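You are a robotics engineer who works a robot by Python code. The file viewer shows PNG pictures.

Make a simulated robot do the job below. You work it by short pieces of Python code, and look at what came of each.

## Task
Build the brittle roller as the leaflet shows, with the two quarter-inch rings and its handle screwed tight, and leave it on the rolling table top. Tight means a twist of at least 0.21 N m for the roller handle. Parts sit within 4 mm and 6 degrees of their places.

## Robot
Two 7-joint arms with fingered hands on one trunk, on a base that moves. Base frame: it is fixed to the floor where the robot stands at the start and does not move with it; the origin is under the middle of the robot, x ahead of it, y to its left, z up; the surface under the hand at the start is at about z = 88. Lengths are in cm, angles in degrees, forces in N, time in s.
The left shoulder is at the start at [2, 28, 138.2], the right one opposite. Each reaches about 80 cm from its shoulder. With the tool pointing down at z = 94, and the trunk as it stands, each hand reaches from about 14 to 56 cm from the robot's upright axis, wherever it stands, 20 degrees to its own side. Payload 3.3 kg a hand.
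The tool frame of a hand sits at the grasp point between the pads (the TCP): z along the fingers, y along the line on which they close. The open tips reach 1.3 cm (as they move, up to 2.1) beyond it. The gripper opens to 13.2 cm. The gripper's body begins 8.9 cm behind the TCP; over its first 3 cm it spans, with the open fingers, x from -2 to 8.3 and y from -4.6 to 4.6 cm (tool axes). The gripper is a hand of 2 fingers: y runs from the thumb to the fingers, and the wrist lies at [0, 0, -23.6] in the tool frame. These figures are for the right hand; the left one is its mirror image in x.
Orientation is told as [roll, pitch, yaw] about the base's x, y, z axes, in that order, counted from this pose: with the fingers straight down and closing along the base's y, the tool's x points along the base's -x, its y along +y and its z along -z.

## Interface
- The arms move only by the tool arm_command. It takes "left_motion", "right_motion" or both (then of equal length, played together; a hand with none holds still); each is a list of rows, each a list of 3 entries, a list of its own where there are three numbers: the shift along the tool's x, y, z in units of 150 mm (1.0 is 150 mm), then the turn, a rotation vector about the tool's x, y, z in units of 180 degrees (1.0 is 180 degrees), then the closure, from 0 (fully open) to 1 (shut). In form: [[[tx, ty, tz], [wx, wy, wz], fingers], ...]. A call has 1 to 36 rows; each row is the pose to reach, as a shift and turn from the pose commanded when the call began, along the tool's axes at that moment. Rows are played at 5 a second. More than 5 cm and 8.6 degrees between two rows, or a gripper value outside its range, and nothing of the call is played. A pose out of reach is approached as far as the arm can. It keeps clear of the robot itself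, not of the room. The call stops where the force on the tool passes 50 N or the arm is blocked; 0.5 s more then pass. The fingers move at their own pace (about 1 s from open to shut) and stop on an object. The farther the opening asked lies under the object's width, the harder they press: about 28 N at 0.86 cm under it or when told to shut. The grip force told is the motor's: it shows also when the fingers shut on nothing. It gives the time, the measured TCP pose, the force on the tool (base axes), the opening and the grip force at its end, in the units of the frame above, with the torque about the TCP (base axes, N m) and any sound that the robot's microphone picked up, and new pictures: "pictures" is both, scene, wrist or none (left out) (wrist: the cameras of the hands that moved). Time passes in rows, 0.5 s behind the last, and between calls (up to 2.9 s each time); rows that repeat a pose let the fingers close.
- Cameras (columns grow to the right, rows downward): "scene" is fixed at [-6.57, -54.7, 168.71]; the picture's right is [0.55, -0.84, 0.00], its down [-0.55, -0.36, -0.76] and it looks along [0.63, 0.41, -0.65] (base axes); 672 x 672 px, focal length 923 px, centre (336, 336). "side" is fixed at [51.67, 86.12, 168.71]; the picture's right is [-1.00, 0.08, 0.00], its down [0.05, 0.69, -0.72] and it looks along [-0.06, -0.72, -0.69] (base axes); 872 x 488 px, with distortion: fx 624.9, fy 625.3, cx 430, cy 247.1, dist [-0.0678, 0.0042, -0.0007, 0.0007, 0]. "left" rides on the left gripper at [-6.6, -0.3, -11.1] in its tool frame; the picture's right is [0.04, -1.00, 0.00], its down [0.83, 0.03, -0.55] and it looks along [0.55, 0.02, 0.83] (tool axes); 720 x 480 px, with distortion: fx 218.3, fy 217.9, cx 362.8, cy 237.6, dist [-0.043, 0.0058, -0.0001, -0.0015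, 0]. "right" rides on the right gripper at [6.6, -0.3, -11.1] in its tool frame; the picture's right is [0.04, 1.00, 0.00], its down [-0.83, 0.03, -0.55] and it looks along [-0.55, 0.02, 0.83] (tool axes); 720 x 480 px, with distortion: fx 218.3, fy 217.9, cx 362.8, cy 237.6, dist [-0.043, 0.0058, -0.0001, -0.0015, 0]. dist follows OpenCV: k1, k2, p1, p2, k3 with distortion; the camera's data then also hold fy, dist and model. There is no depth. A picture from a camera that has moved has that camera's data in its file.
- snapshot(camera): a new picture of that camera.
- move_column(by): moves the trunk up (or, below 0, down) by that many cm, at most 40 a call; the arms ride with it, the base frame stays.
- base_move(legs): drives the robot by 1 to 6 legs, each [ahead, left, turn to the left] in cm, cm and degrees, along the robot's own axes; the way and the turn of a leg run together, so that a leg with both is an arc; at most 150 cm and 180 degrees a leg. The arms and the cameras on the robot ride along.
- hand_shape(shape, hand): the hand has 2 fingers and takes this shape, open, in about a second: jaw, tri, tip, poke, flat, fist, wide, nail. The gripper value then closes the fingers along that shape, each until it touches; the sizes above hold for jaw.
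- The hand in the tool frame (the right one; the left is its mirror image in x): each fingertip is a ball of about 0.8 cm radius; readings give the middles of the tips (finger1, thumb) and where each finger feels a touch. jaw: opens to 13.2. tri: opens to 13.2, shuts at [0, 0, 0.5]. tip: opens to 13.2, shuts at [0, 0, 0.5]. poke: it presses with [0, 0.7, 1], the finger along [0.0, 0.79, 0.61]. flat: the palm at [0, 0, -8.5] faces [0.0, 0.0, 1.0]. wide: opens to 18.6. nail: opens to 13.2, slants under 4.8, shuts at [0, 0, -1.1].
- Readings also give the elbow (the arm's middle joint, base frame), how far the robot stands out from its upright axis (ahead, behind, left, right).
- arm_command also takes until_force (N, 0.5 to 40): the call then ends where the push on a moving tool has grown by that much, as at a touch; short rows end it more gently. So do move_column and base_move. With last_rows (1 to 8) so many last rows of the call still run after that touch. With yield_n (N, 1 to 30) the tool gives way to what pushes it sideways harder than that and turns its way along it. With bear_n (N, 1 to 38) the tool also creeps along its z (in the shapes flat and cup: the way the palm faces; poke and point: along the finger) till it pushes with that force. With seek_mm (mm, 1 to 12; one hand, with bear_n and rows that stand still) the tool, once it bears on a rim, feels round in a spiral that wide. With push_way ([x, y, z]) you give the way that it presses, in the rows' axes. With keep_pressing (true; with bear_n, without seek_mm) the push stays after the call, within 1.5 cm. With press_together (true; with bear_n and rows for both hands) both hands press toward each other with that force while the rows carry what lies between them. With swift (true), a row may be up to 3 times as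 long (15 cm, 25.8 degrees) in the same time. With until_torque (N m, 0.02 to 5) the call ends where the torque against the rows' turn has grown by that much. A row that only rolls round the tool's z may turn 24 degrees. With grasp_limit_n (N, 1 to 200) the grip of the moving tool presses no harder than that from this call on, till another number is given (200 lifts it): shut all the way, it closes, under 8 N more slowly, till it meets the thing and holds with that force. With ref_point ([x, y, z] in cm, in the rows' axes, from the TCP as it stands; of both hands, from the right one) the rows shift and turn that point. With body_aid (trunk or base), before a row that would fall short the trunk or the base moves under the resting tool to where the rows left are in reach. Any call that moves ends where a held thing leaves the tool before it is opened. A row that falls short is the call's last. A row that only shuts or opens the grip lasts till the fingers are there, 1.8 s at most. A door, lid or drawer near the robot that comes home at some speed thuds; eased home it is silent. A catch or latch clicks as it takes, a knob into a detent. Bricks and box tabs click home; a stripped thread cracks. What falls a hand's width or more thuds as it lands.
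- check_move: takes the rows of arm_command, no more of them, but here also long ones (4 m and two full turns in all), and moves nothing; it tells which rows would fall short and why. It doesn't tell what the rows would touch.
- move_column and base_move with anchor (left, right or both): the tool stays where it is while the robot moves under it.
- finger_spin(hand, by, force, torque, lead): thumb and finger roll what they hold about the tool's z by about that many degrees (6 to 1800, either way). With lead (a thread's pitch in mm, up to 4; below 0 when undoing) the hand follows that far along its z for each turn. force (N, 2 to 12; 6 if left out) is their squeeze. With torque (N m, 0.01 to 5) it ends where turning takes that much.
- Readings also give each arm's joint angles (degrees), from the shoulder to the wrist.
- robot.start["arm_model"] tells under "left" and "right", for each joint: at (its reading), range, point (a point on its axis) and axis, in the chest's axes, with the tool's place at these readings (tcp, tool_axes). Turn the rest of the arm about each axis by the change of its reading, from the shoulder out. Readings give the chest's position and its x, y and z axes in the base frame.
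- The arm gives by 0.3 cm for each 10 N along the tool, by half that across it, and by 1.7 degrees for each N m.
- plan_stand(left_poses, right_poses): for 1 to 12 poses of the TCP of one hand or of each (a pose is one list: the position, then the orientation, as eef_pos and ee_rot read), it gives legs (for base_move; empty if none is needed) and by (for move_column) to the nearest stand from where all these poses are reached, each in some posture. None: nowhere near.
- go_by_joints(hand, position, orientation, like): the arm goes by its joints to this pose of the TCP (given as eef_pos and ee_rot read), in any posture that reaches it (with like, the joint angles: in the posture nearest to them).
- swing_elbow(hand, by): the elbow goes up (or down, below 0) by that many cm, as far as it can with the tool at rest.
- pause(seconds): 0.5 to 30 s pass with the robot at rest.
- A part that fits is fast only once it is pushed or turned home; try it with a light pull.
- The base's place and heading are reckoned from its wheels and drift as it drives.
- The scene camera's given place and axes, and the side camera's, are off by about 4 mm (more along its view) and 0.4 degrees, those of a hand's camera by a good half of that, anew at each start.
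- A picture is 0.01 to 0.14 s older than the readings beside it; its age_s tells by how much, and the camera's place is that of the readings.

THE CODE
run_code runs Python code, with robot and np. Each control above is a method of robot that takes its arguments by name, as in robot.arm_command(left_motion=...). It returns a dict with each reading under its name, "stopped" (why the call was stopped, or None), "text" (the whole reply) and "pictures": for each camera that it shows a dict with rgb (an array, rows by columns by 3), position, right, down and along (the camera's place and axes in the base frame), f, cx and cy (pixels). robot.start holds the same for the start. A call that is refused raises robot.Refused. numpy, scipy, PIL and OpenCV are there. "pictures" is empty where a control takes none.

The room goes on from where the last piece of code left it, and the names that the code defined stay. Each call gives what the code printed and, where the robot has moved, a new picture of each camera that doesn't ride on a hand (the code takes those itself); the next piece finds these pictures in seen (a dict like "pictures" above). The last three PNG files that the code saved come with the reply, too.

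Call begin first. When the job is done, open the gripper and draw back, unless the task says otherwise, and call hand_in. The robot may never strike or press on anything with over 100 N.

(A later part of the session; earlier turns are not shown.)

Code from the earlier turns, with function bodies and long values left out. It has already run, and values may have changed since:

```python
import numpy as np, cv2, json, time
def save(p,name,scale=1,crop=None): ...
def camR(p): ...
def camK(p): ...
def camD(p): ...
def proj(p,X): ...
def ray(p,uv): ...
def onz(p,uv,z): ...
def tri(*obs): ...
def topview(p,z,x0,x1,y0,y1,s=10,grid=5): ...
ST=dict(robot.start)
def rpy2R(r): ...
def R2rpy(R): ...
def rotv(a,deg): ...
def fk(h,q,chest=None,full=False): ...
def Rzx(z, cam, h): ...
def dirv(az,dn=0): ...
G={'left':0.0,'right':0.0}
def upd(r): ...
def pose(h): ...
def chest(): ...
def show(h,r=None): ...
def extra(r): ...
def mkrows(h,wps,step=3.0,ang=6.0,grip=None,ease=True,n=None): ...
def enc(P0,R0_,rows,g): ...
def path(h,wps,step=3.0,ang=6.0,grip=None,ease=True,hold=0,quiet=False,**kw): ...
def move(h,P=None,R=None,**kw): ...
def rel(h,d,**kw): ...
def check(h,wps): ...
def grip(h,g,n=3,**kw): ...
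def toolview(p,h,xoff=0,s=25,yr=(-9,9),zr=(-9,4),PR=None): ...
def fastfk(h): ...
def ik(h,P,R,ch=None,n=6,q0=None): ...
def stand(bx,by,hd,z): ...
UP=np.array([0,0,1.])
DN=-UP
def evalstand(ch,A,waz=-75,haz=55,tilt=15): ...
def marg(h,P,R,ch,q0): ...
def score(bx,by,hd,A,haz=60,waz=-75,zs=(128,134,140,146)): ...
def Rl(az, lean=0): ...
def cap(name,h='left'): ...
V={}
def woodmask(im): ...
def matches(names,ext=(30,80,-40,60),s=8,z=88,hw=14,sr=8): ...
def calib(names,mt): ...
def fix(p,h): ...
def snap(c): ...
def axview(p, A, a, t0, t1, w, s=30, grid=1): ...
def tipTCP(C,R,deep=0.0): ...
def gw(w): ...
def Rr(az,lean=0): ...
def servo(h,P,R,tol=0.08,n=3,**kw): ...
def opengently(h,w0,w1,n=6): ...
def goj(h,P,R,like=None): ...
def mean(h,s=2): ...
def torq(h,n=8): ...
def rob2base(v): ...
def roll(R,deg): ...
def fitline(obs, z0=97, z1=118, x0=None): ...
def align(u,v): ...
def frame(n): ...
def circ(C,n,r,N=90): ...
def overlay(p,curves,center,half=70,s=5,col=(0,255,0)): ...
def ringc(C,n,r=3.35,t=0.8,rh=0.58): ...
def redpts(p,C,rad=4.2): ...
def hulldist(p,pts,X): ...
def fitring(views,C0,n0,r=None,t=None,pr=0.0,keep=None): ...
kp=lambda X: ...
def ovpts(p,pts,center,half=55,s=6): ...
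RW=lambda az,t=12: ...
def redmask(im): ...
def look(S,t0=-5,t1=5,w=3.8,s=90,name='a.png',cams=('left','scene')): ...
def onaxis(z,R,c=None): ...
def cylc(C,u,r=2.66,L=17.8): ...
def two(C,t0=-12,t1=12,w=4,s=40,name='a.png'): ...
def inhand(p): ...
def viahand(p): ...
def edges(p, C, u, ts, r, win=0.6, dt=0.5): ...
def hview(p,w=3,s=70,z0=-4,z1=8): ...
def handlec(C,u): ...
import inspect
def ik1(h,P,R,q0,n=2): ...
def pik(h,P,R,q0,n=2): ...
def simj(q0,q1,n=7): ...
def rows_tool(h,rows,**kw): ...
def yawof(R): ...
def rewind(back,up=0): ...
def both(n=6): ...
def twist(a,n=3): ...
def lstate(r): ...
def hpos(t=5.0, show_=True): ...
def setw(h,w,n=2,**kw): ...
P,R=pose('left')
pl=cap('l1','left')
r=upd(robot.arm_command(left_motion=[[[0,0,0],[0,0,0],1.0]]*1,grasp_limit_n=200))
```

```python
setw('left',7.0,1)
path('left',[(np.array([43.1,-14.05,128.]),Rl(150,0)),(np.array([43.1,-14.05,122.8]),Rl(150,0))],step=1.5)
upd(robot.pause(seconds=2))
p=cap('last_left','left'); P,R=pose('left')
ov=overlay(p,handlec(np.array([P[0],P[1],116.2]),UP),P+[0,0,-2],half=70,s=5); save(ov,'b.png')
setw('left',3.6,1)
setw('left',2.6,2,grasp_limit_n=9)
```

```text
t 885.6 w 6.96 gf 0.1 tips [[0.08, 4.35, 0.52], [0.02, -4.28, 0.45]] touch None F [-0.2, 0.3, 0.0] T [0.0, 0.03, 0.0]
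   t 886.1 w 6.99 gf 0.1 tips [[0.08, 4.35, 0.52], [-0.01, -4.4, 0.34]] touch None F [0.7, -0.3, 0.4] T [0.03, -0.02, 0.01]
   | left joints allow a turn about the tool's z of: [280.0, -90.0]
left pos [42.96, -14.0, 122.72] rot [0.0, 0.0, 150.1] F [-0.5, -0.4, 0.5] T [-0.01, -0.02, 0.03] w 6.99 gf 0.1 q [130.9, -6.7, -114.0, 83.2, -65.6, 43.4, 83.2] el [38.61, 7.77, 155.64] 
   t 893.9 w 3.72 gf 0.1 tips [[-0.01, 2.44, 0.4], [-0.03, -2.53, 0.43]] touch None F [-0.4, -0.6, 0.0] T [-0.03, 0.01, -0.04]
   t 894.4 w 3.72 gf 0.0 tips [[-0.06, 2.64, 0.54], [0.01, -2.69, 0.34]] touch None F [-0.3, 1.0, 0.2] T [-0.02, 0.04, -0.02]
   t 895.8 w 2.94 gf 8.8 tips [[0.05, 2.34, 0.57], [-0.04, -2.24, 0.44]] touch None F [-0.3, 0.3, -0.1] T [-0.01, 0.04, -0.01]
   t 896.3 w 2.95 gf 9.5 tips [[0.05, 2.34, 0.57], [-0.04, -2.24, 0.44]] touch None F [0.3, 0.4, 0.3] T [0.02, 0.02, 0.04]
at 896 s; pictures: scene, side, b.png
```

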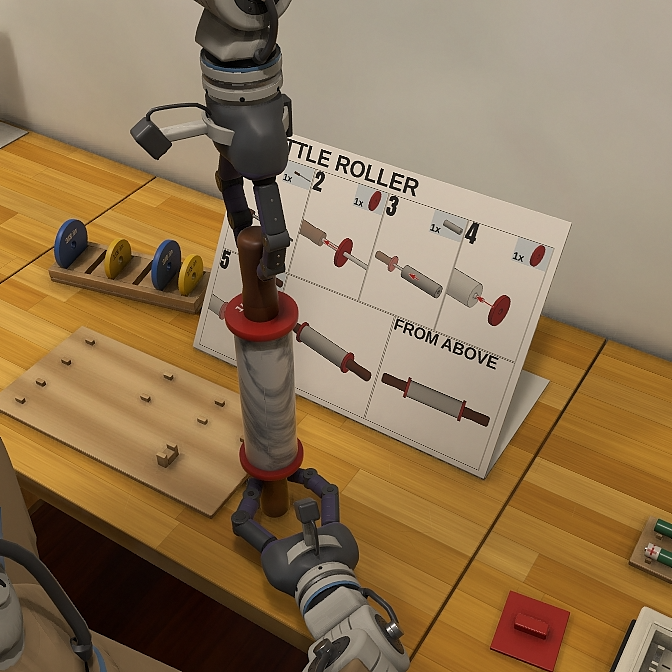

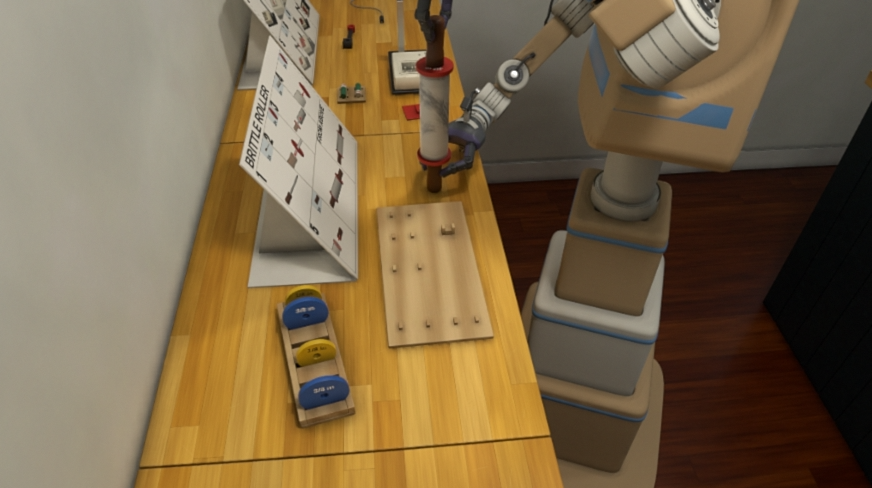

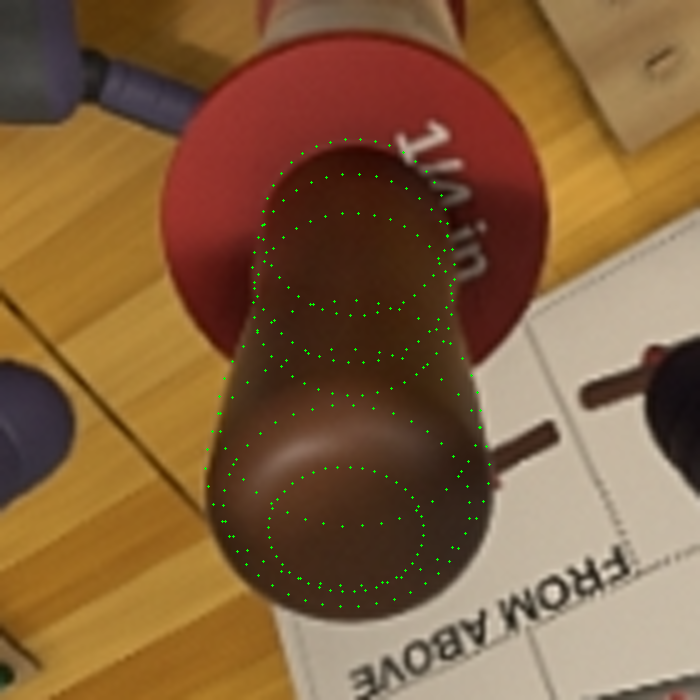

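```python
setw('left',7.0,2)
path('left',[(np.array([43.0,-14.0,128.5]),Rl(150,0)),(np.array([43,-2,127.]),Rl(120,0))],step=1.5)
w=[(np.array([42,3,120.]),Rl(90,0)),(np.array([41.5,1,100.]),Rl(90,0))]
r=check('left',w+[(np.array([41.5,0,91.]),Rl(90,0))])
if 'every row' in r['text']: path('left',w,step=2.5)
p=cap('cr','left'); save(p['rgb'],'b.png',1.5)
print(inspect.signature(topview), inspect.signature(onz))
```

```text
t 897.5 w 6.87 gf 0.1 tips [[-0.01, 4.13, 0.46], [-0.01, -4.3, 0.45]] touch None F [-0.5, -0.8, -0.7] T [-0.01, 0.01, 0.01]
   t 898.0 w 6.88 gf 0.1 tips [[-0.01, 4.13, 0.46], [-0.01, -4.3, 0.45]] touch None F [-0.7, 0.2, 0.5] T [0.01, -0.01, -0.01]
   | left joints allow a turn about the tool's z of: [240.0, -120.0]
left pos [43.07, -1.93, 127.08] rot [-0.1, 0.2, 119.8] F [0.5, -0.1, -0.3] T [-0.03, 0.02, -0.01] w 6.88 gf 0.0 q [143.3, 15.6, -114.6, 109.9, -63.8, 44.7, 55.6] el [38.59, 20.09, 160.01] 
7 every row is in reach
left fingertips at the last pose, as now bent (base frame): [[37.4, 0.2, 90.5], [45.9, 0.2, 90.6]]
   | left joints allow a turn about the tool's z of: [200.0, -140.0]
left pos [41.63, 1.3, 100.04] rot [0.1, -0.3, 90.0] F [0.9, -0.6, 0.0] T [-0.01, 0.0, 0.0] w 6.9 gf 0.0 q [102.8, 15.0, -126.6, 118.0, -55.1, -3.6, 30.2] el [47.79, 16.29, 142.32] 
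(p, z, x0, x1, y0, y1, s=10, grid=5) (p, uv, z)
at 907 s; pictures: scene, side, b.png
```

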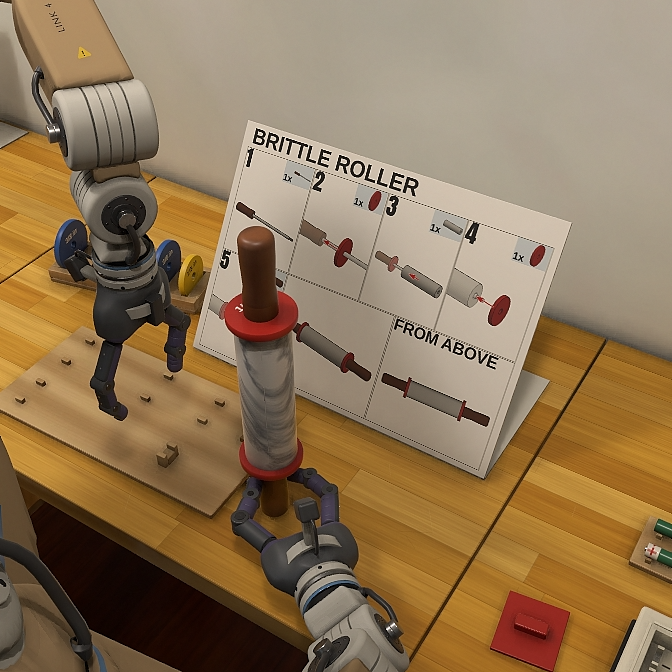

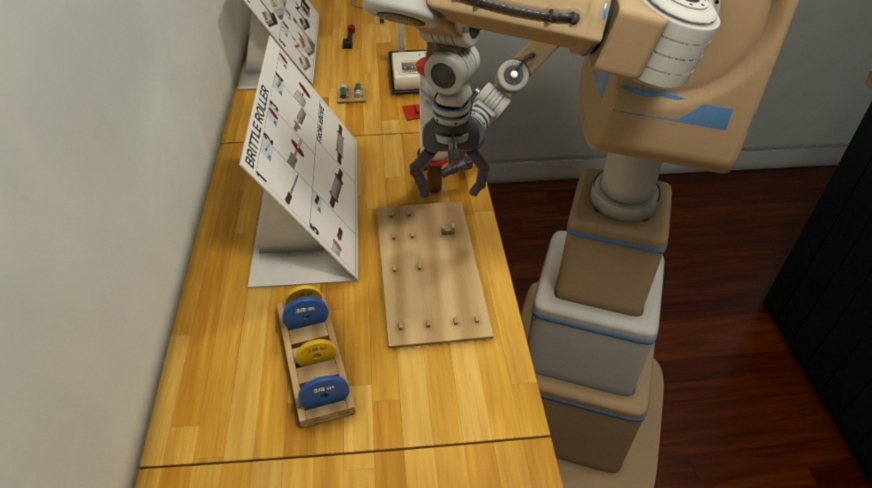

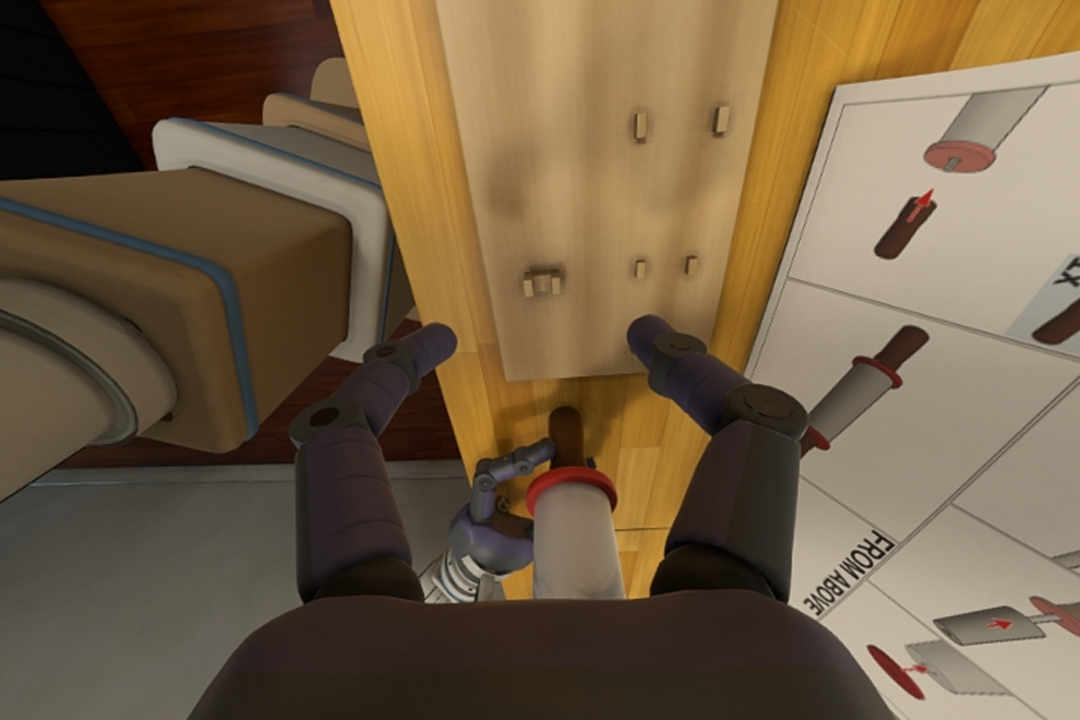

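```python
c=onz(V['cr'],(362,191),91.0); print(c)
path('left',[(np.array([c[0],c[1],93.5]),Rl(90,0))],step=2)
p=cap('cr2','left')
r=move('left',np.array([c[0],c[1],90.8]),Rl(90,0),step=0.5,until_force=3)
setw('left',3.2,1)
setw('left',1.4,2,grasp_limit_n=9)
p=cap('cr3','left')
save(np.hstack([V['cr2']['rgb'][100:400,210:510],V['cr3']['rgb'][100:400,210:510]]),'b.png',2)
```

```text
[41.53  0.14 91.  ]
   | left joints allow a turn about the tool's z of: [200.0, -160.0]
left pos [41.4, 0.11, 93.54] rot [0.0, 0.0, 89.9] F [-0.6, -0.2, 0.0] T [0.0, -0.04, 0.02] w 6.9 gf 0.1 q [89.3, 12.5, -126.7, 106.4, -54.4, -10.6, 23.2] el [48.16, 14.98, 135.78] 
   | left joints allow a turn about the tool's z of: [200.0, -160.0]
left pos [41.57, 0.1, 90.74] rot [0.0, 0.0, 90.0] F [1.0, 1.0, 0.4] T [0.01, -0.04, -0.02] w 6.9 gf 0.1 q [83.6, 13.2, -125.2, 101.5, -54.8, -13.2, 18.6] el [47.58, 15.21, 133.28] 
   t 911.3 w 3.31 gf 0.1 tips [[0.06, 2.21, 0.38], [0.0, -2.39, 0.36]] touch None F [-0.4, -0.7, 0.1] T [0.02, -0.02, -0.01]
   t 911.8 w 3.32 gf 0.2 tips [[-0.08, 2.28, 0.46], [0.02, -2.52, 0.42]] touch None F [0.7, 0.6, -0.6] T [-0.01, 0.02, 0.01]
   t 913.0 w 2.11 gf 9.4 tips [[-0.01, 1.82, 0.53], [-0.01, -1.85, 0.38]] touch [[0.06, 1.3, 0.47], [0.0, -1.15, 0.34]] F [1.3, 0.1, -0.3] T [0.01, -0.05, 0.02]
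   t 913.5 w 2.11 gf 8.4 tips [[-0.01, 1.82, 0.53], [-0.01, -1.85, 0.38]] touch [[0.0, 1.26, 0.52], [0.0, -1.15, 0.41]] F [0.6, -0.7, -0.1] T [0.0, -0.02, 0.01]
at 914 s; pictures: scene, side, b.png
```

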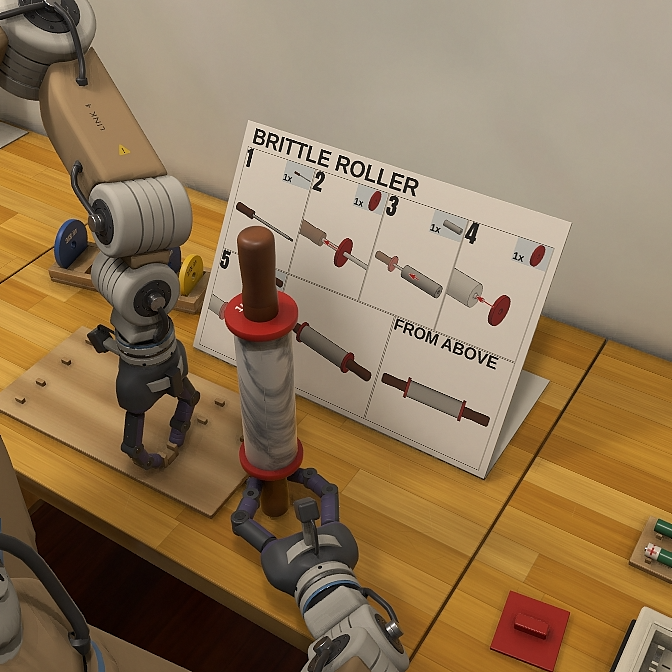

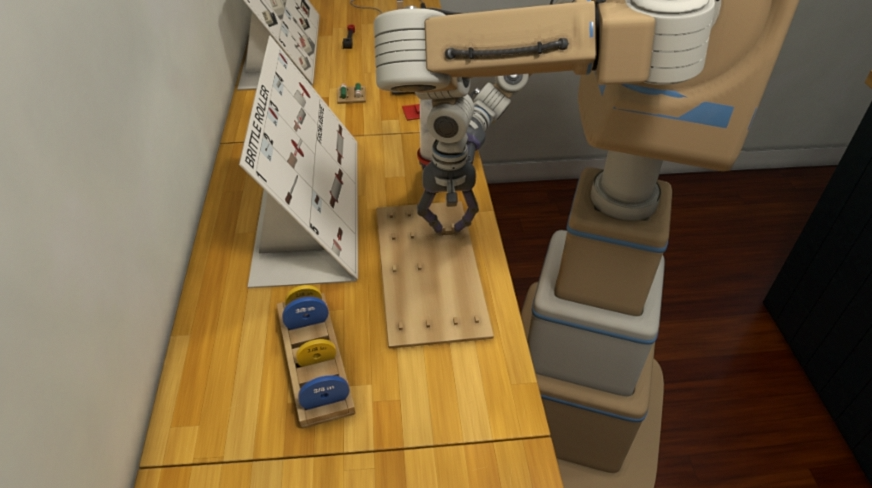

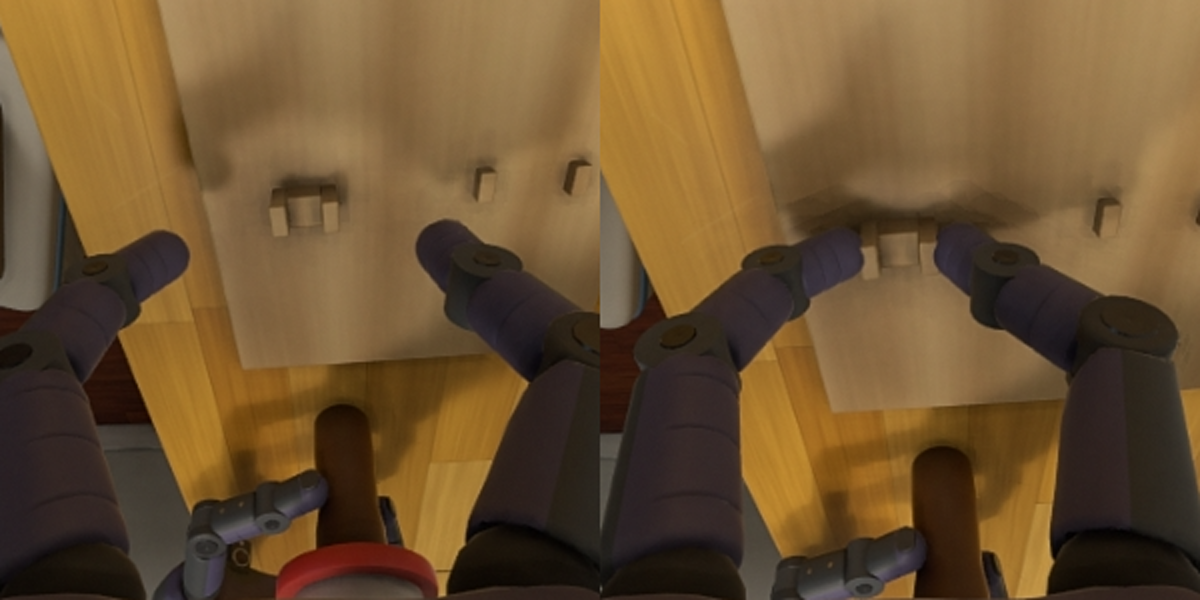

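```python
setw('left',5.0,2)
path('left',[(np.array([41.5,0.1,95]),None),(np.array([42,7,95]),None)],step=2)
setw('left',0.5,2,grasp_limit_n=10)
move('left',np.array([42,7,90.8]),None,step=1.5,quiet=True)
r=move('left',np.array([42,7,89.5]),None,step=0.1,until_force=2.5,ease=False); lstate(r); lstate(upd(robot.pause(seconds=1)))
move('left',np.array([42,7,100]),None,step=2)
q=ST['left_joint angles']
for az in (-90,-70):
  for tilt in (25,35):
    R=Rzx(dirv(az,tilt),UP,'left'); print(az,tilt); pik('left',np.array([43.1,-14.1,90.8])-dirv(az)*3,R,q,2)
```

```text
t 914.9 w 5.0 gf 0.1 tips [[0.03, 3.33, 0.5], [0.01, -3.3, 0.41]] touch None F [1.1, -0.5, 0.1] T [-0.01, 0.0, 0.0]
   t 915.4 w 5.01 gf 0.0 tips [[0.03, 3.33, 0.5], [0.01, -3.3, 0.41]] touch None F [-0.1, -0.5, -0.7] T [0.01, 0.01, -0.02]
   | left joints allow a turn about the tool's z of: [190.0, -160.0]
left pos [41.95, 7.03, 95.15] rot [0.0, 0.1, 89.9] F [-0.9, 0.2, 0.4] T [0.0, -0.03, -0.01] w 5.01 gf 0.1 q [90.1, 27.9, -125.3, 118.4, -58.0, -16.1, 18.4] el [49.22, 22.19, 136.68] 
   t 919.4 w 0.38 gf 0.1 tips [[-0.02, 1.01, 0.5], [-0.06, -1.14, 0.48]] touch None F [0.7, 0.0, -0.4] T [0.01, 0.01, 0.02]
   t 919.9 w 0.35 gf 0.1 tips [[-0.02, 1.01, 0.5], [-0.06, -1.14, 0.48]] touch None F [-0.6, -0.4, 0.0] T [0.01, 0.01, -0.02]
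   | left joints allow a turn about the tool's z of: [190.0, -170.0]
   | stopped in row 6 (left hand): the force on the tool changed by as much as was asked; the commanded pose now lies on the row's line, as far along as the tool got
left pos [42.06, 7.04, 90.2] rot [0.0, 0.1, 89.9] F [0.3, -0.1, 0.3] T [0.0, 0.01, 0.0] w 0.57 gf 0.1 q [81.8, 27.2, -125.2, 110.3, -54.8, -19.8, 11.6] el [48.68, 22.33, 132.34] STOPPED: stopped in row 6 (left hand): the force on the tool changed by as much as was asked; the commanded pose now lies on the row's line, as far along as the tool got
   t 922.8 w 0.57 gf 0.1 tips [[-0.02, 1.01, 0.5], [-0.04, -1.13, 0.36]] touch None F [0.3, -0.1, 0.3] T [0.0, 0.01, 0.0]
   t 923.8 w 0.37 gf 0.0 tips [[-0.02, 1.01, 0.5], [-0.02, -1.09, 0.46]] touch [None, [-0.08, -1.12, 1.49]] F [-0.2, -0.5, 1.2] T [0.01, 0.05, -0.01]
   | left joints allow a turn about the tool's z of: [200.0, -150.0]
left pos [41.98, 6.94, 99.94] rot [0.0, 0.1, 89.9] F [-0.2, 0.8, -0.5] T [-0.04, -0.01, 0.01] w 0.39 gf 0.0 q [95.8, 30.4, -118.5, 125.6, -66.0, -10.5, 24.1] el [48.84, 23.73, 139.13] 
-90 25
  err 0.0 marg 37.9 [  7.  22. -26.  79. -46.   1.  96.] el [ 29.  29. 111.]
  err 0.0 marg 31.4 [  5.  17. -18.  78. -53.  -3.  92.] el [ 27.  27. 110.]
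-90 35
  err 0.0 marg 35.8 [  9.  22. -28.  87. -48. -15. 104.] el [ 29.  28. 111.]
  err 0.0 marg 29.5 [  6.  17. -19.  86. -54. -19.  99.] el [ 28.  27. 110.]
-70 25
  err 0.0 marg 36.7 [-11.  14. -22.  94. -24. -11.  93.] el [ 19.  28. 109.]
  err 0.0 marg 30.8 [-13.   8. -14.  93. -32. -13.  87.] el [ 17.  26. 109.]
-70 35
  err 0.0 marg 37.6 [ -8.  15. -25. 100. -25. -28.  98.] el [ 20.  28. 109.]
  err 0.0 marg 30.7 [-11.   8. -16. 100. -31. -30.  92.] el [ 18.  26. 109.]
at 926 s; pictures: scene, side
```

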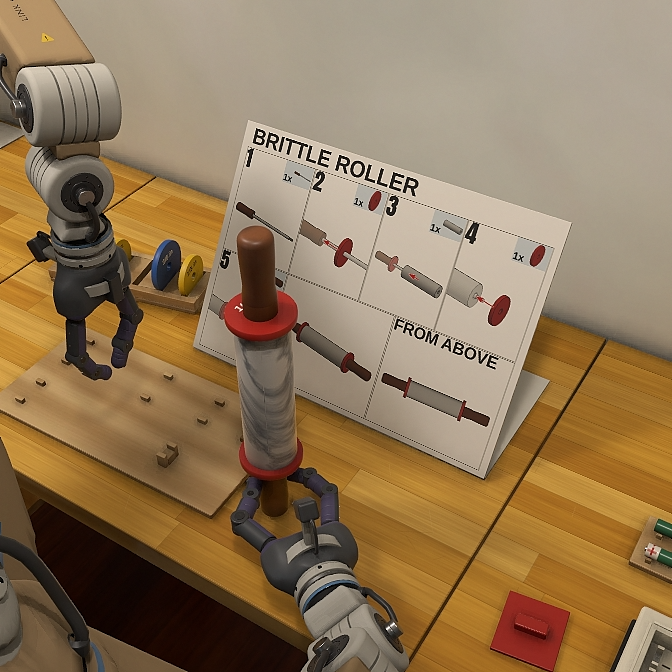

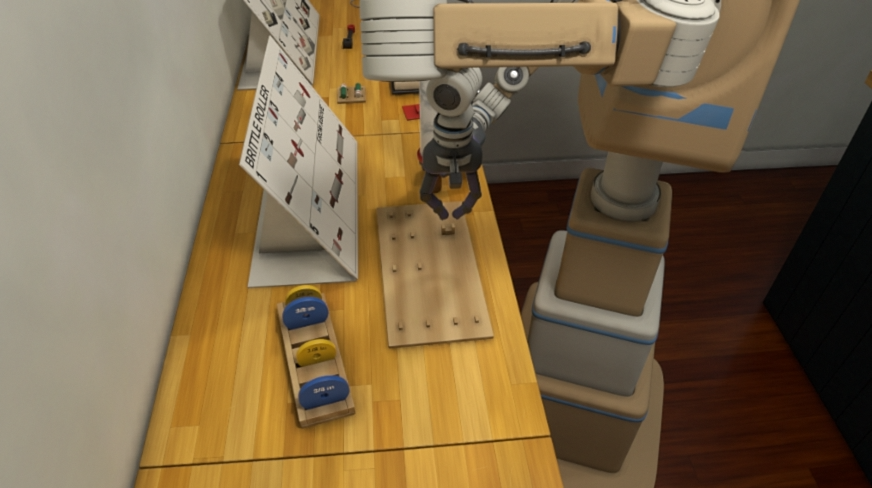

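```python
path('left',[(np.array([43,15,104.]),None)],step=2.5)
Rs=Rzx(dirv(-85,35),UP,'left')
sol=ik('left',np.array([42,10,104.]),Rs,q0=[9,22,-28,87,-48,-15,104])
q0=np.array(ST['left_joint angles']); c,C=chest()
for s_ in sol[:3]: print(s_[0].round(2),s_[1].round(0),s_[2].round(0))
simj(q0,sol[0][2],7)
w=[(np.array([43,15,106.]),Rl(160,0)),(np.array([43,14,106.]),Rl(-130,-25)),(np.array([42,10,104.]),Rs)]
r=check('left',w)
```

```text
| left joints allow a turn about the tool's z of: [180.0, -150.0]
left pos [42.96, 14.97, 104.16] rot [0.2, 0.3, 90.1] F [0.0, -0.3, -0.7] T [-0.02, 0.04, 0.0] w 0.39 gf 0.1 q [105.2, 49.9, -120.9, 136.5, -69.4, -7.1, 15.2] el [46.28, 33.38, 142.33] 
0.0 19.0 [-30.  54.  16. 125. -55.   6. 128.]
0.0 18.0 [-31.  56.  15. 126. -52.   6. 129.]
0.0 17.0 [-22.  87. -26. 127.  -8.   9. 135.]
   [ 42.5  14.9 104.4] [ 0. -0. -1.] el [ 46.  33. 142.]
   [ 36.2   6.7 103.2] [-0.2  -0.23 -0.95] el [ 46.  33. 135.]
   [ 32.2   0.6 104.6] [-0.35 -0.45 -0.82] el [ 44.  34. 129.]
   [ 31.8  -2.7 106.4] [-0.37 -0.65 -0.67] el [ 40.  37. 124.]
   [ 34.5  -2.3 107.1] [-0.28 -0.79 -0.55] el [ 35.  40. 121.]
   [ 38.5   2.1 105.9] [-0.11 -0.85 -0.52] el [ 29.  43. 120.]
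   [ 42.  10. 104.] [ 0.07 -0.82 -0.57] el [ 23.  46. 123.]
16 left hand would fall short: row 9, 10, 11, 12, 13, 16 (row 9: joint 3, 4, 7 at its end (1 is at the shoulder); short by 0.1 cm and 3.0 degrees; another posture of the arm reaches the last pose; with body_aid the robot looks for a place from which the rows are in reach)
left fingertips at the last pose, as now bent (base frame): [[43.0, 9.7, 103.7], [41.0, 9.5, 103.6]]
at 928 s; pictures: scene, side
```

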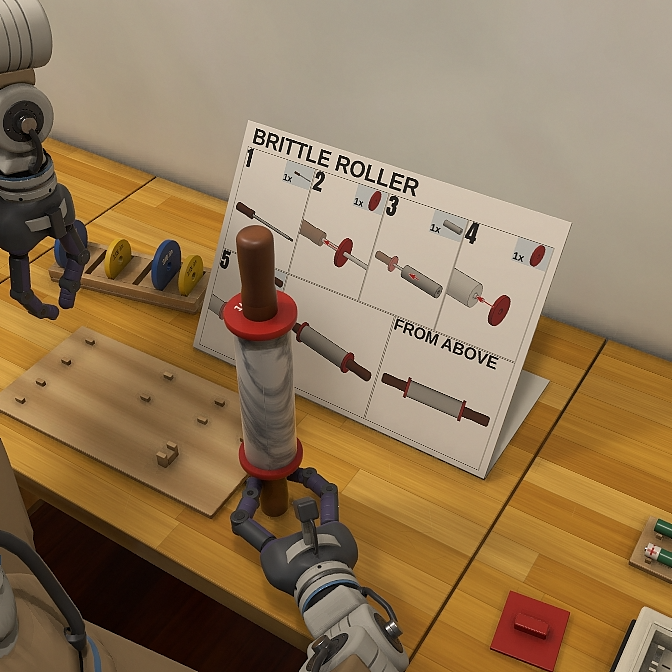

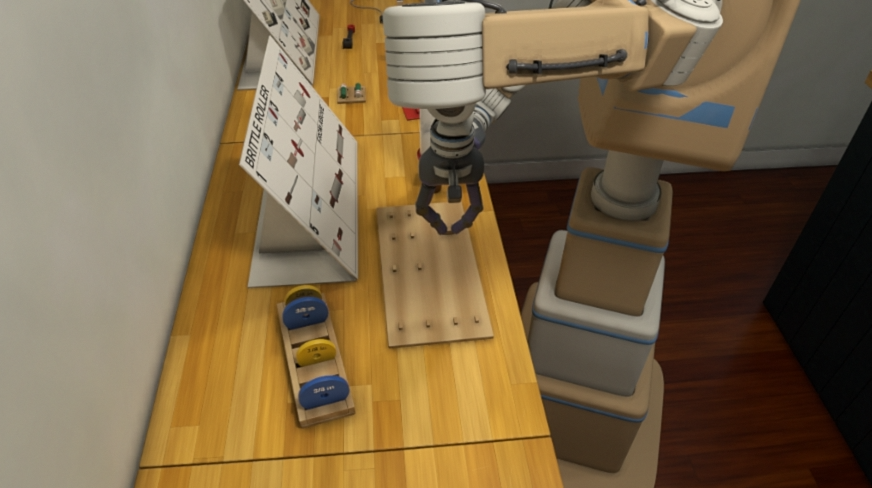

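```python
Rd=Rzx(dirv(-85,35),DN,'left')
w=[(np.array([45,10,106.]),Rd)]
r=check('left',w)
if 'every row' in r['text']:
    path('left',w,step=2,ang=5)
    r=upd(robot.swing_elbow(hand='left',by=-20)); show('left',r)
    print(ST["left joints allow a turn about the tool's z of"])
```

```text
4 every row is in reach
left fingertips at the last pose, as now bent (base frame): [[44.0, 9.5, 105.7], [46.1, 9.7, 105.7]]
   | left joints allow a turn about the tool's z of: [130.0, -210.0]
left pos [45.01, 9.94, 105.97] rot [-0.7, 54.5, 94.3] F [-0.8, 0.2, -0.3] T [0.0, -0.01, -0.01] w 0.39 gf 0.1 q [84.6, 89.5, -126.4, 126.2, -10.2, 10.5, -39.3] el [33.08, 48.13, 136.61] 
left pos [44.96, 9.9, 105.95] rot [-0.7, 54.5, 94.3] F [-0.8, -0.8, -0.5] T [-0.03, 0.0, -0.02] w 0.39 gf 0.1 q [87.3, 91.4, -125.3, 128.1, -13.6, 10.4, -37.9] el [32.07, 48.41, 135.41] 
[130.0, -210.0]
at 935 s; pictures: scene, side
```

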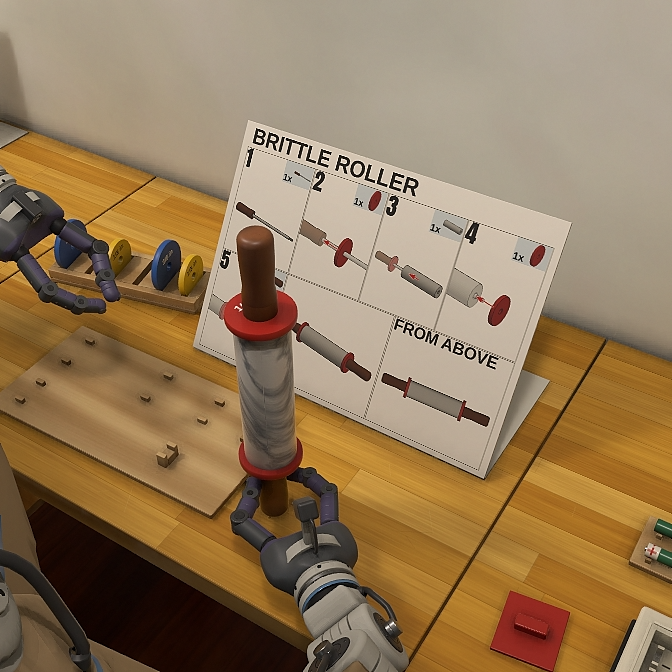

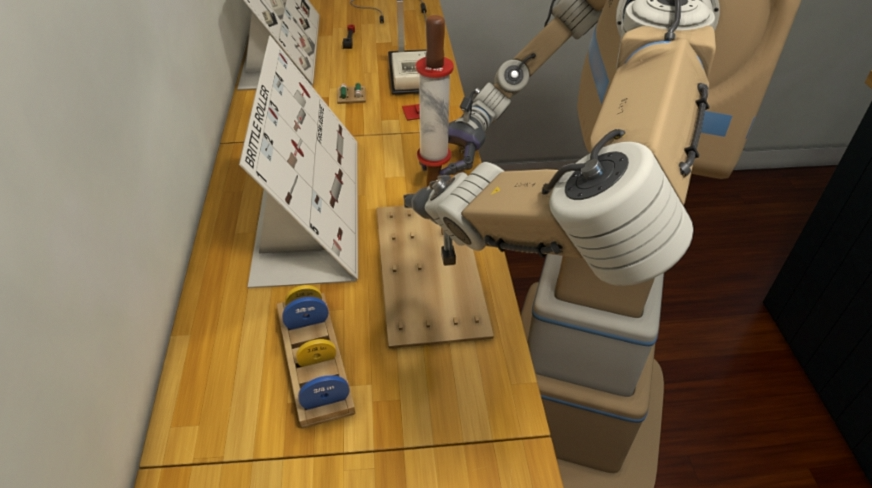

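```python
r=rows_tool('left',[([0,0,0],-a) for a in np.arange(15,181,15)])
Rs=Rzx(dirv(-88,32),UP,'left')
Hb=np.array([43.2,-14.15])
w=[(np.array([43,-2,99.]),Rs)]
r=check('left',w+[(np.array([43.1,-9,92.5]),Rs),(np.array([43.1,-11.6,91.]),Rs)])
if 'every row' in r['text']:
    path('left',w,step=2,ang=5)
    p=cap('l','left'); save(p['rgb'],'b.png',1.5)
```

```text
| left joints allow a turn about the tool's z of: [310.0, -30.0]
left pos [45.04, 9.97, 106.07] rot [0.4, -54.8, -85.3] F [-0.7, 0.3, -0.4] T [0.0, 0.03, -0.02] w 0.39 gf 0.2 q [79.0, 91.4, -117.4, 127.9, -13.1, 10.8, 142.2] el [32.21, 48.24, 135.24] 
5 every row is in reach
left fingertips at the last pose, as now bent (base frame): [[44.1, -12.0, 90.6], [42.0, -12.0, 90.6]]
   | left joints allow a turn about the tool's z of: [320.0, -30.0]
left pos [42.83, -1.86, 98.96] rot [-0.2, -58.1, -87.9] F [0.1, 0.1, 0.2] T [-0.02, 0.02, -0.01] w 0.39 gf 0.0 q [64.0, 60.9, -120.2, 117.3, 8.7, -2.8, 141.7] el [41.84, 39.19, 128.64]
at 941 s; pictures: scene, side, b.png
```

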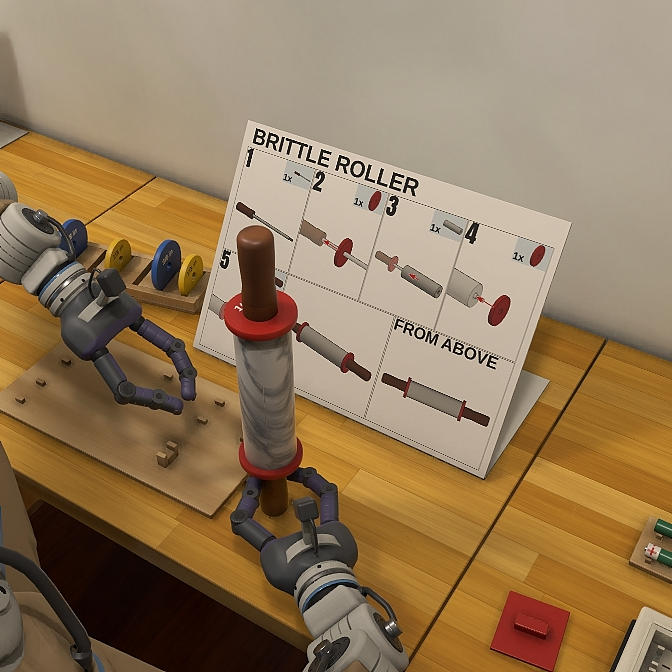

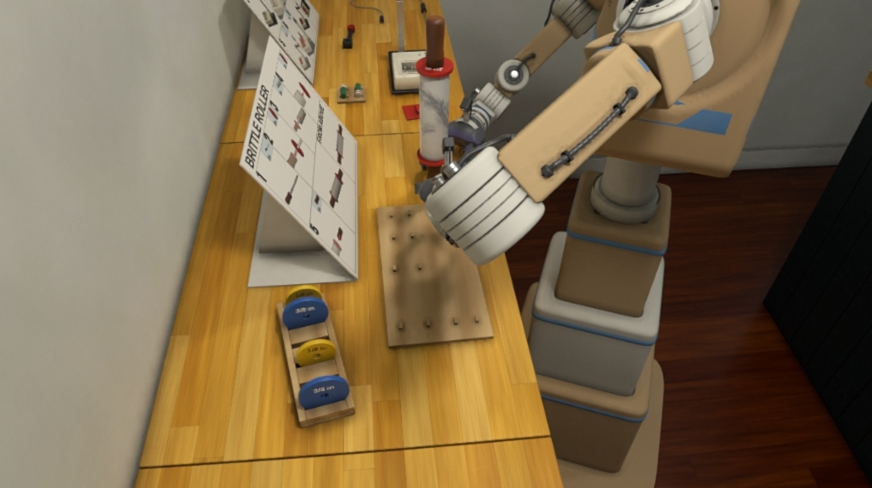

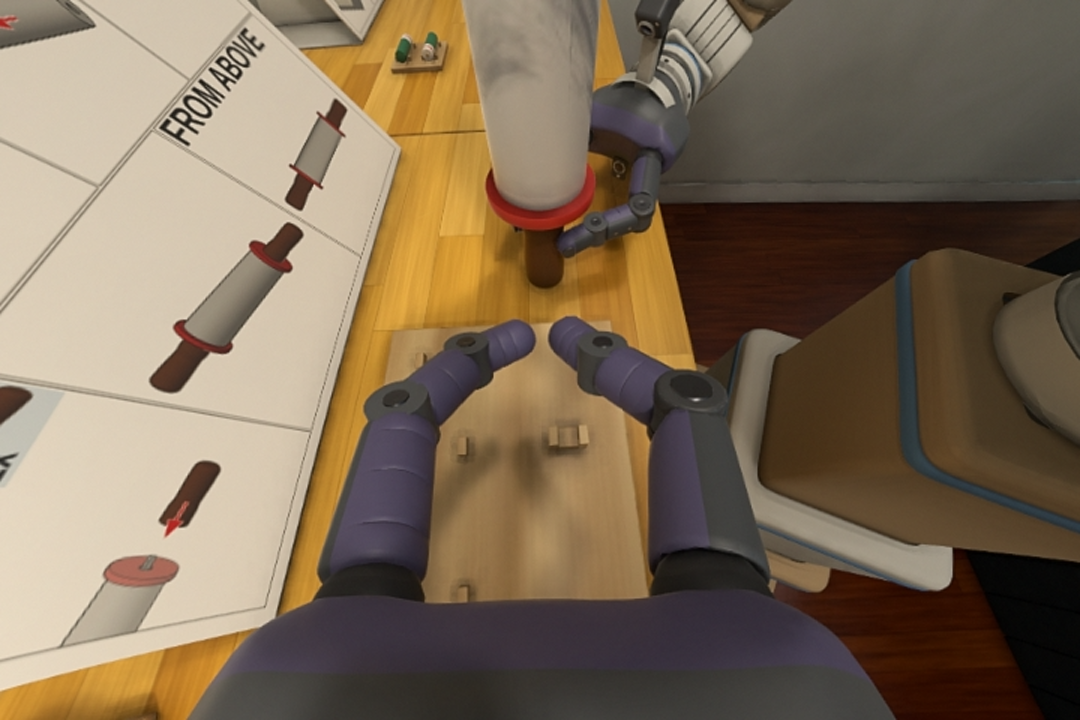

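```python
path('left',[(np.array([43.2,-8,93.]),Rs),(np.array([43.2,-10.6,90.6]),Rs)],step=1.2)
p=cap('l','left')
r=move('left',np.array([43.2,-12.0,90.6]),Rs,step=0.1,until_force=3,ease=False); lstate(r)
for k in range(3): r=upd(robot.pause(seconds=1)); lstate(r); print(r['left_mean force'],r['right_mean force'])
p2=cap('l2','left')
save(np.hstack([p['rgb'][60:360,210:510],p2['rgb'][60:360,210:510]]),'b.png',2)
```

```text
| left joints allow a turn about the tool's z of: [330.0, -30.0]
left pos [43.27, -10.73, 90.36] rot [0.3, -57.9, -88.4] F [0.2, -0.9, 0.0] T [0.01, 0.02, 0.0] w 0.39 gf 0.0 q [53.6, 37.5, -116.6, 93.3, 14.0, -3.4, 145.1] el [43.29, 29.4, 121.61] 
   | left joints allow a turn about the tool's z of: [330.0, -30.0]
   | stopped in row 10 (left hand): the force on the tool changed by as much as was asked; the commanded pose now lies on the row's line, as far along as the tool got
left pos [43.27, -11.38, 90.69] rot [0.4, -57.8, -88.5] F [-0.9, 0.1, 0.1] T [0.02, 0.05, -0.06] w 0.53 gf 0.1 q [53.7, 36.8, -116.1, 93.3, 13.4, -4.2, 145.4] el [43.34, 28.87, 121.38] STOPPED: stopped in row 10 (left hand): the force on the tool changed by as much as was asked; the commanded pose now lies on the row's line, as far along as the tool got
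   t 946.5 w 0.53 gf 0.1 tips [[-0.02, 1.01, 0.5], [-0.01, -1.08, 0.39]] touch [[-0.47, 0.88, 1.42], [-0.53, -1.32, 1.4]] F [-0.9, 0.1, 0.1] T [0.02, 0.05, -0.06]
   t 947.5 w 0.48 gf 0.1 tips [[-0.02, 1.01, 0.5], [-0.07, -1.1, 0.49]] touch [None, [-0.47, -1.31, 1.42]] F [-0.6, -0.3, 0.2] T [0.02, 0.0, -0.02]
[-0.66, 0.79, 0.36] [0.4, -0.14, -1.25]
   t 948.5 w 0.48 gf 0.1 tips [[-0.02, 1.01, 0.5], [-0.07, -1.1, 0.49]] touch [None, [-0.54, -1.27, 1.41]] F [-0.6, 1.4, 0.3] T [0.02, 0.04, -0.03]
[-0.58, 0.87, 0.24] [0.63, -0.05, -1.12]
   t 949.5 w 0.48 gf 0.1 tips [[-0.02, 1.01, 0.5], [-0.07, -1.1, 0.49]] touch [None, [-0.48, -1.32, 1.33]] F [-0.4, 1.5, 0.4] T [-0.02, 0.01, -0.03]
[-0.61, 0.7, 0.09] [0.94, -0.47, -1.27]
at 950 s; pictures: scene, side, b.png
```

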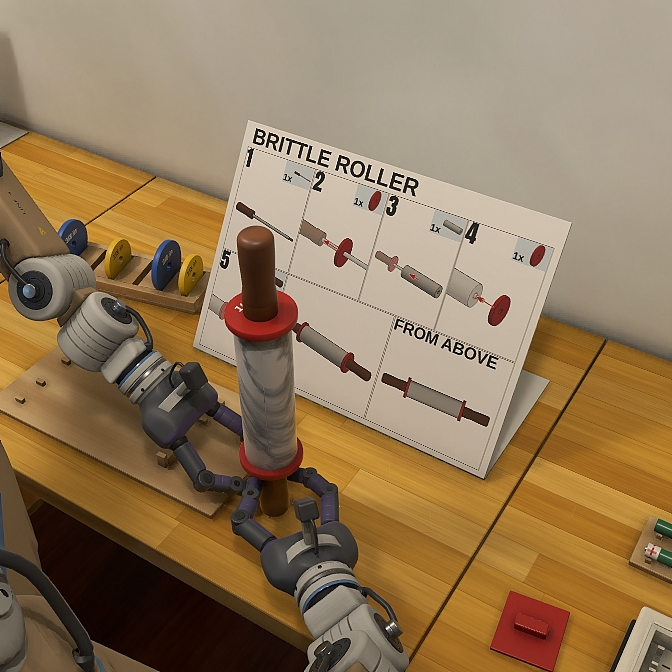

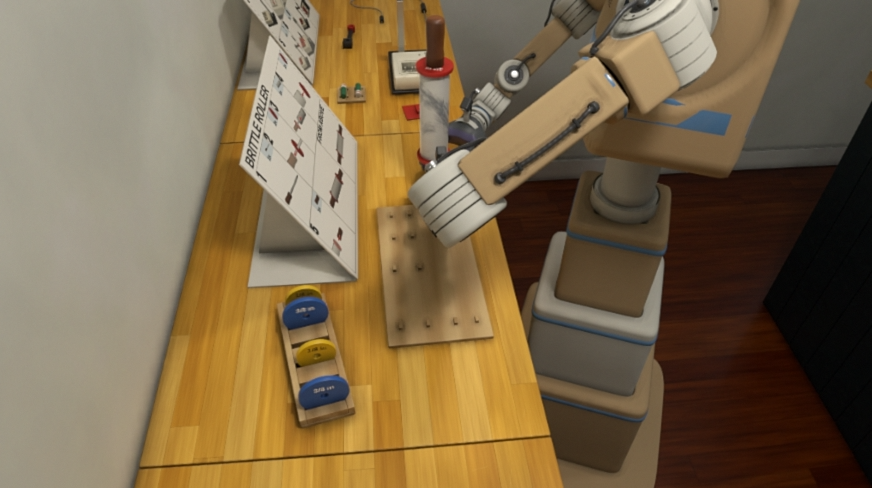

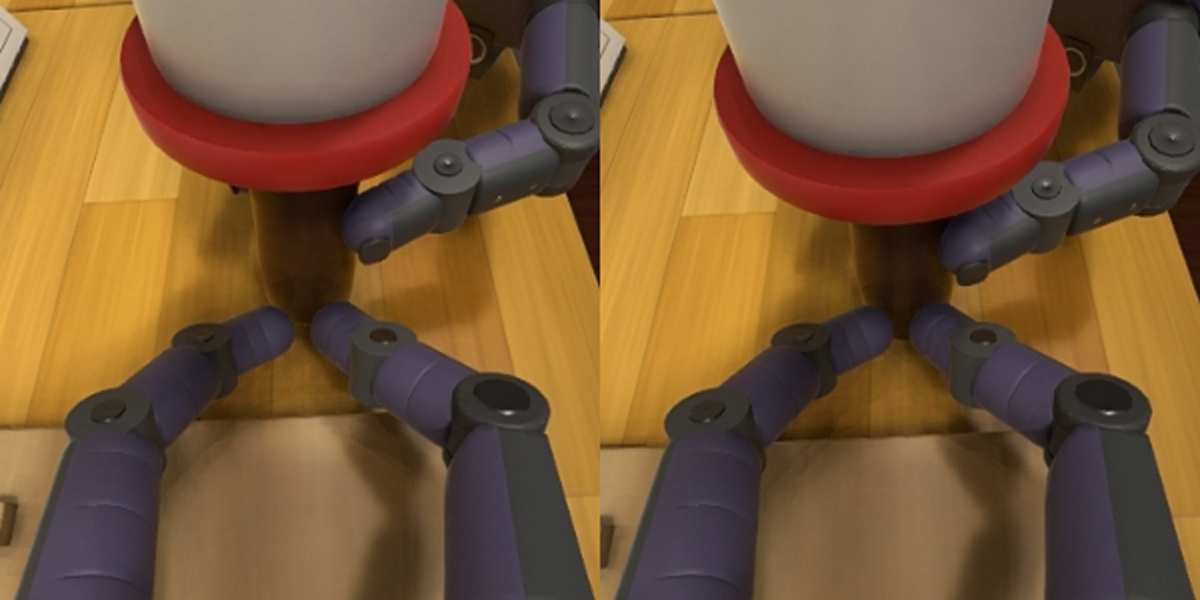

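```python
path('left',[(np.array([43.6,-9.5,91.6]),Rs)],step=1)
Rs2=Rzx(dirv(-106,25),UP,'left')
Cb=np.array([43.2,-14.1,89.85])
w=[(tipTCP(Cb,Rs2)-Rs2[:,2]*4.5,Rs2)]
r=check('left',w+[(tipTCP(Cb,Rs2),Rs2)]); pik('left',tipTCP(Cb,Rs2),Rs2,ST['left_joint angles'],2)
path('left',w,step=1,ang=3,until_force=4)
setw('left',4.3,1)
p=cap('l','left'); P,R=pose('left')
ov=overlay(p,[circ(np.array([43.2,-14.1,z]),UP,1.56,40) for z in (89,90.2)],Cb,half=70,s=6); save(ov,'b.png')
```

```text
| left joints allow a turn about the tool's z of: [330.0, -30.0]
left pos [43.81, -9.5, 91.6] rot [-0.6, -58.0, -87.2] F [0.1, 0.1, 0.4] T [0.0, 0.0, -0.04] w 0.56 gf 0.0 q [54.2, 40.8, -116.0, 96.4, 13.2, -3.2, 144.9] el [43.39, 30.98, 122.05] 
3 every row is in reach
left fingertips at the last pose, as now bent (base frame): [[44.0, -14.3, 89.8], [42.0, -13.8, 89.8]]
  err 0.0 marg 50.8 [ 38.  28. -75.  65. -29.  26. 115.] el [ 40.  26. 116.]
  err 0.0 marg 30.4 [ 29.  21. -46.  58. -54.  16.  94.] el [ 37.  24. 113.]
   | left joints allow a turn about the tool's z of: [330.0, -90.0]
left pos [44.2, -9.76, 91.9] rot [0.5, -64.8, -106.7] F [0.7, 0.0, 0.9] T [0.03, -0.01, 0.02] w 0.57 gf 0.0 q [57.1, 35.8, -116.6, 77.0, 9.0, 28.5, 142.0] el [44.52, 28.06, 122.08] 
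   t 953.7 w 4.22 gf 0.0 tips [[-0.01, 2.93, 0.47], [-0.06, -3.06, 0.52]] touch None F [0.1, -0.9, 0.0] T [0.01, 0.0, 0.0]
   t 954.2 w 4.23 gf 0.0 tips [[-0.01, 2.93, 0.47], [-0.06, -3.06, 0.52]] touch None F [0.2, 0.4, 0.1] T [-0.03, 0.01, -0.04]
at 954 s; pictures: scene, side, b.png
```

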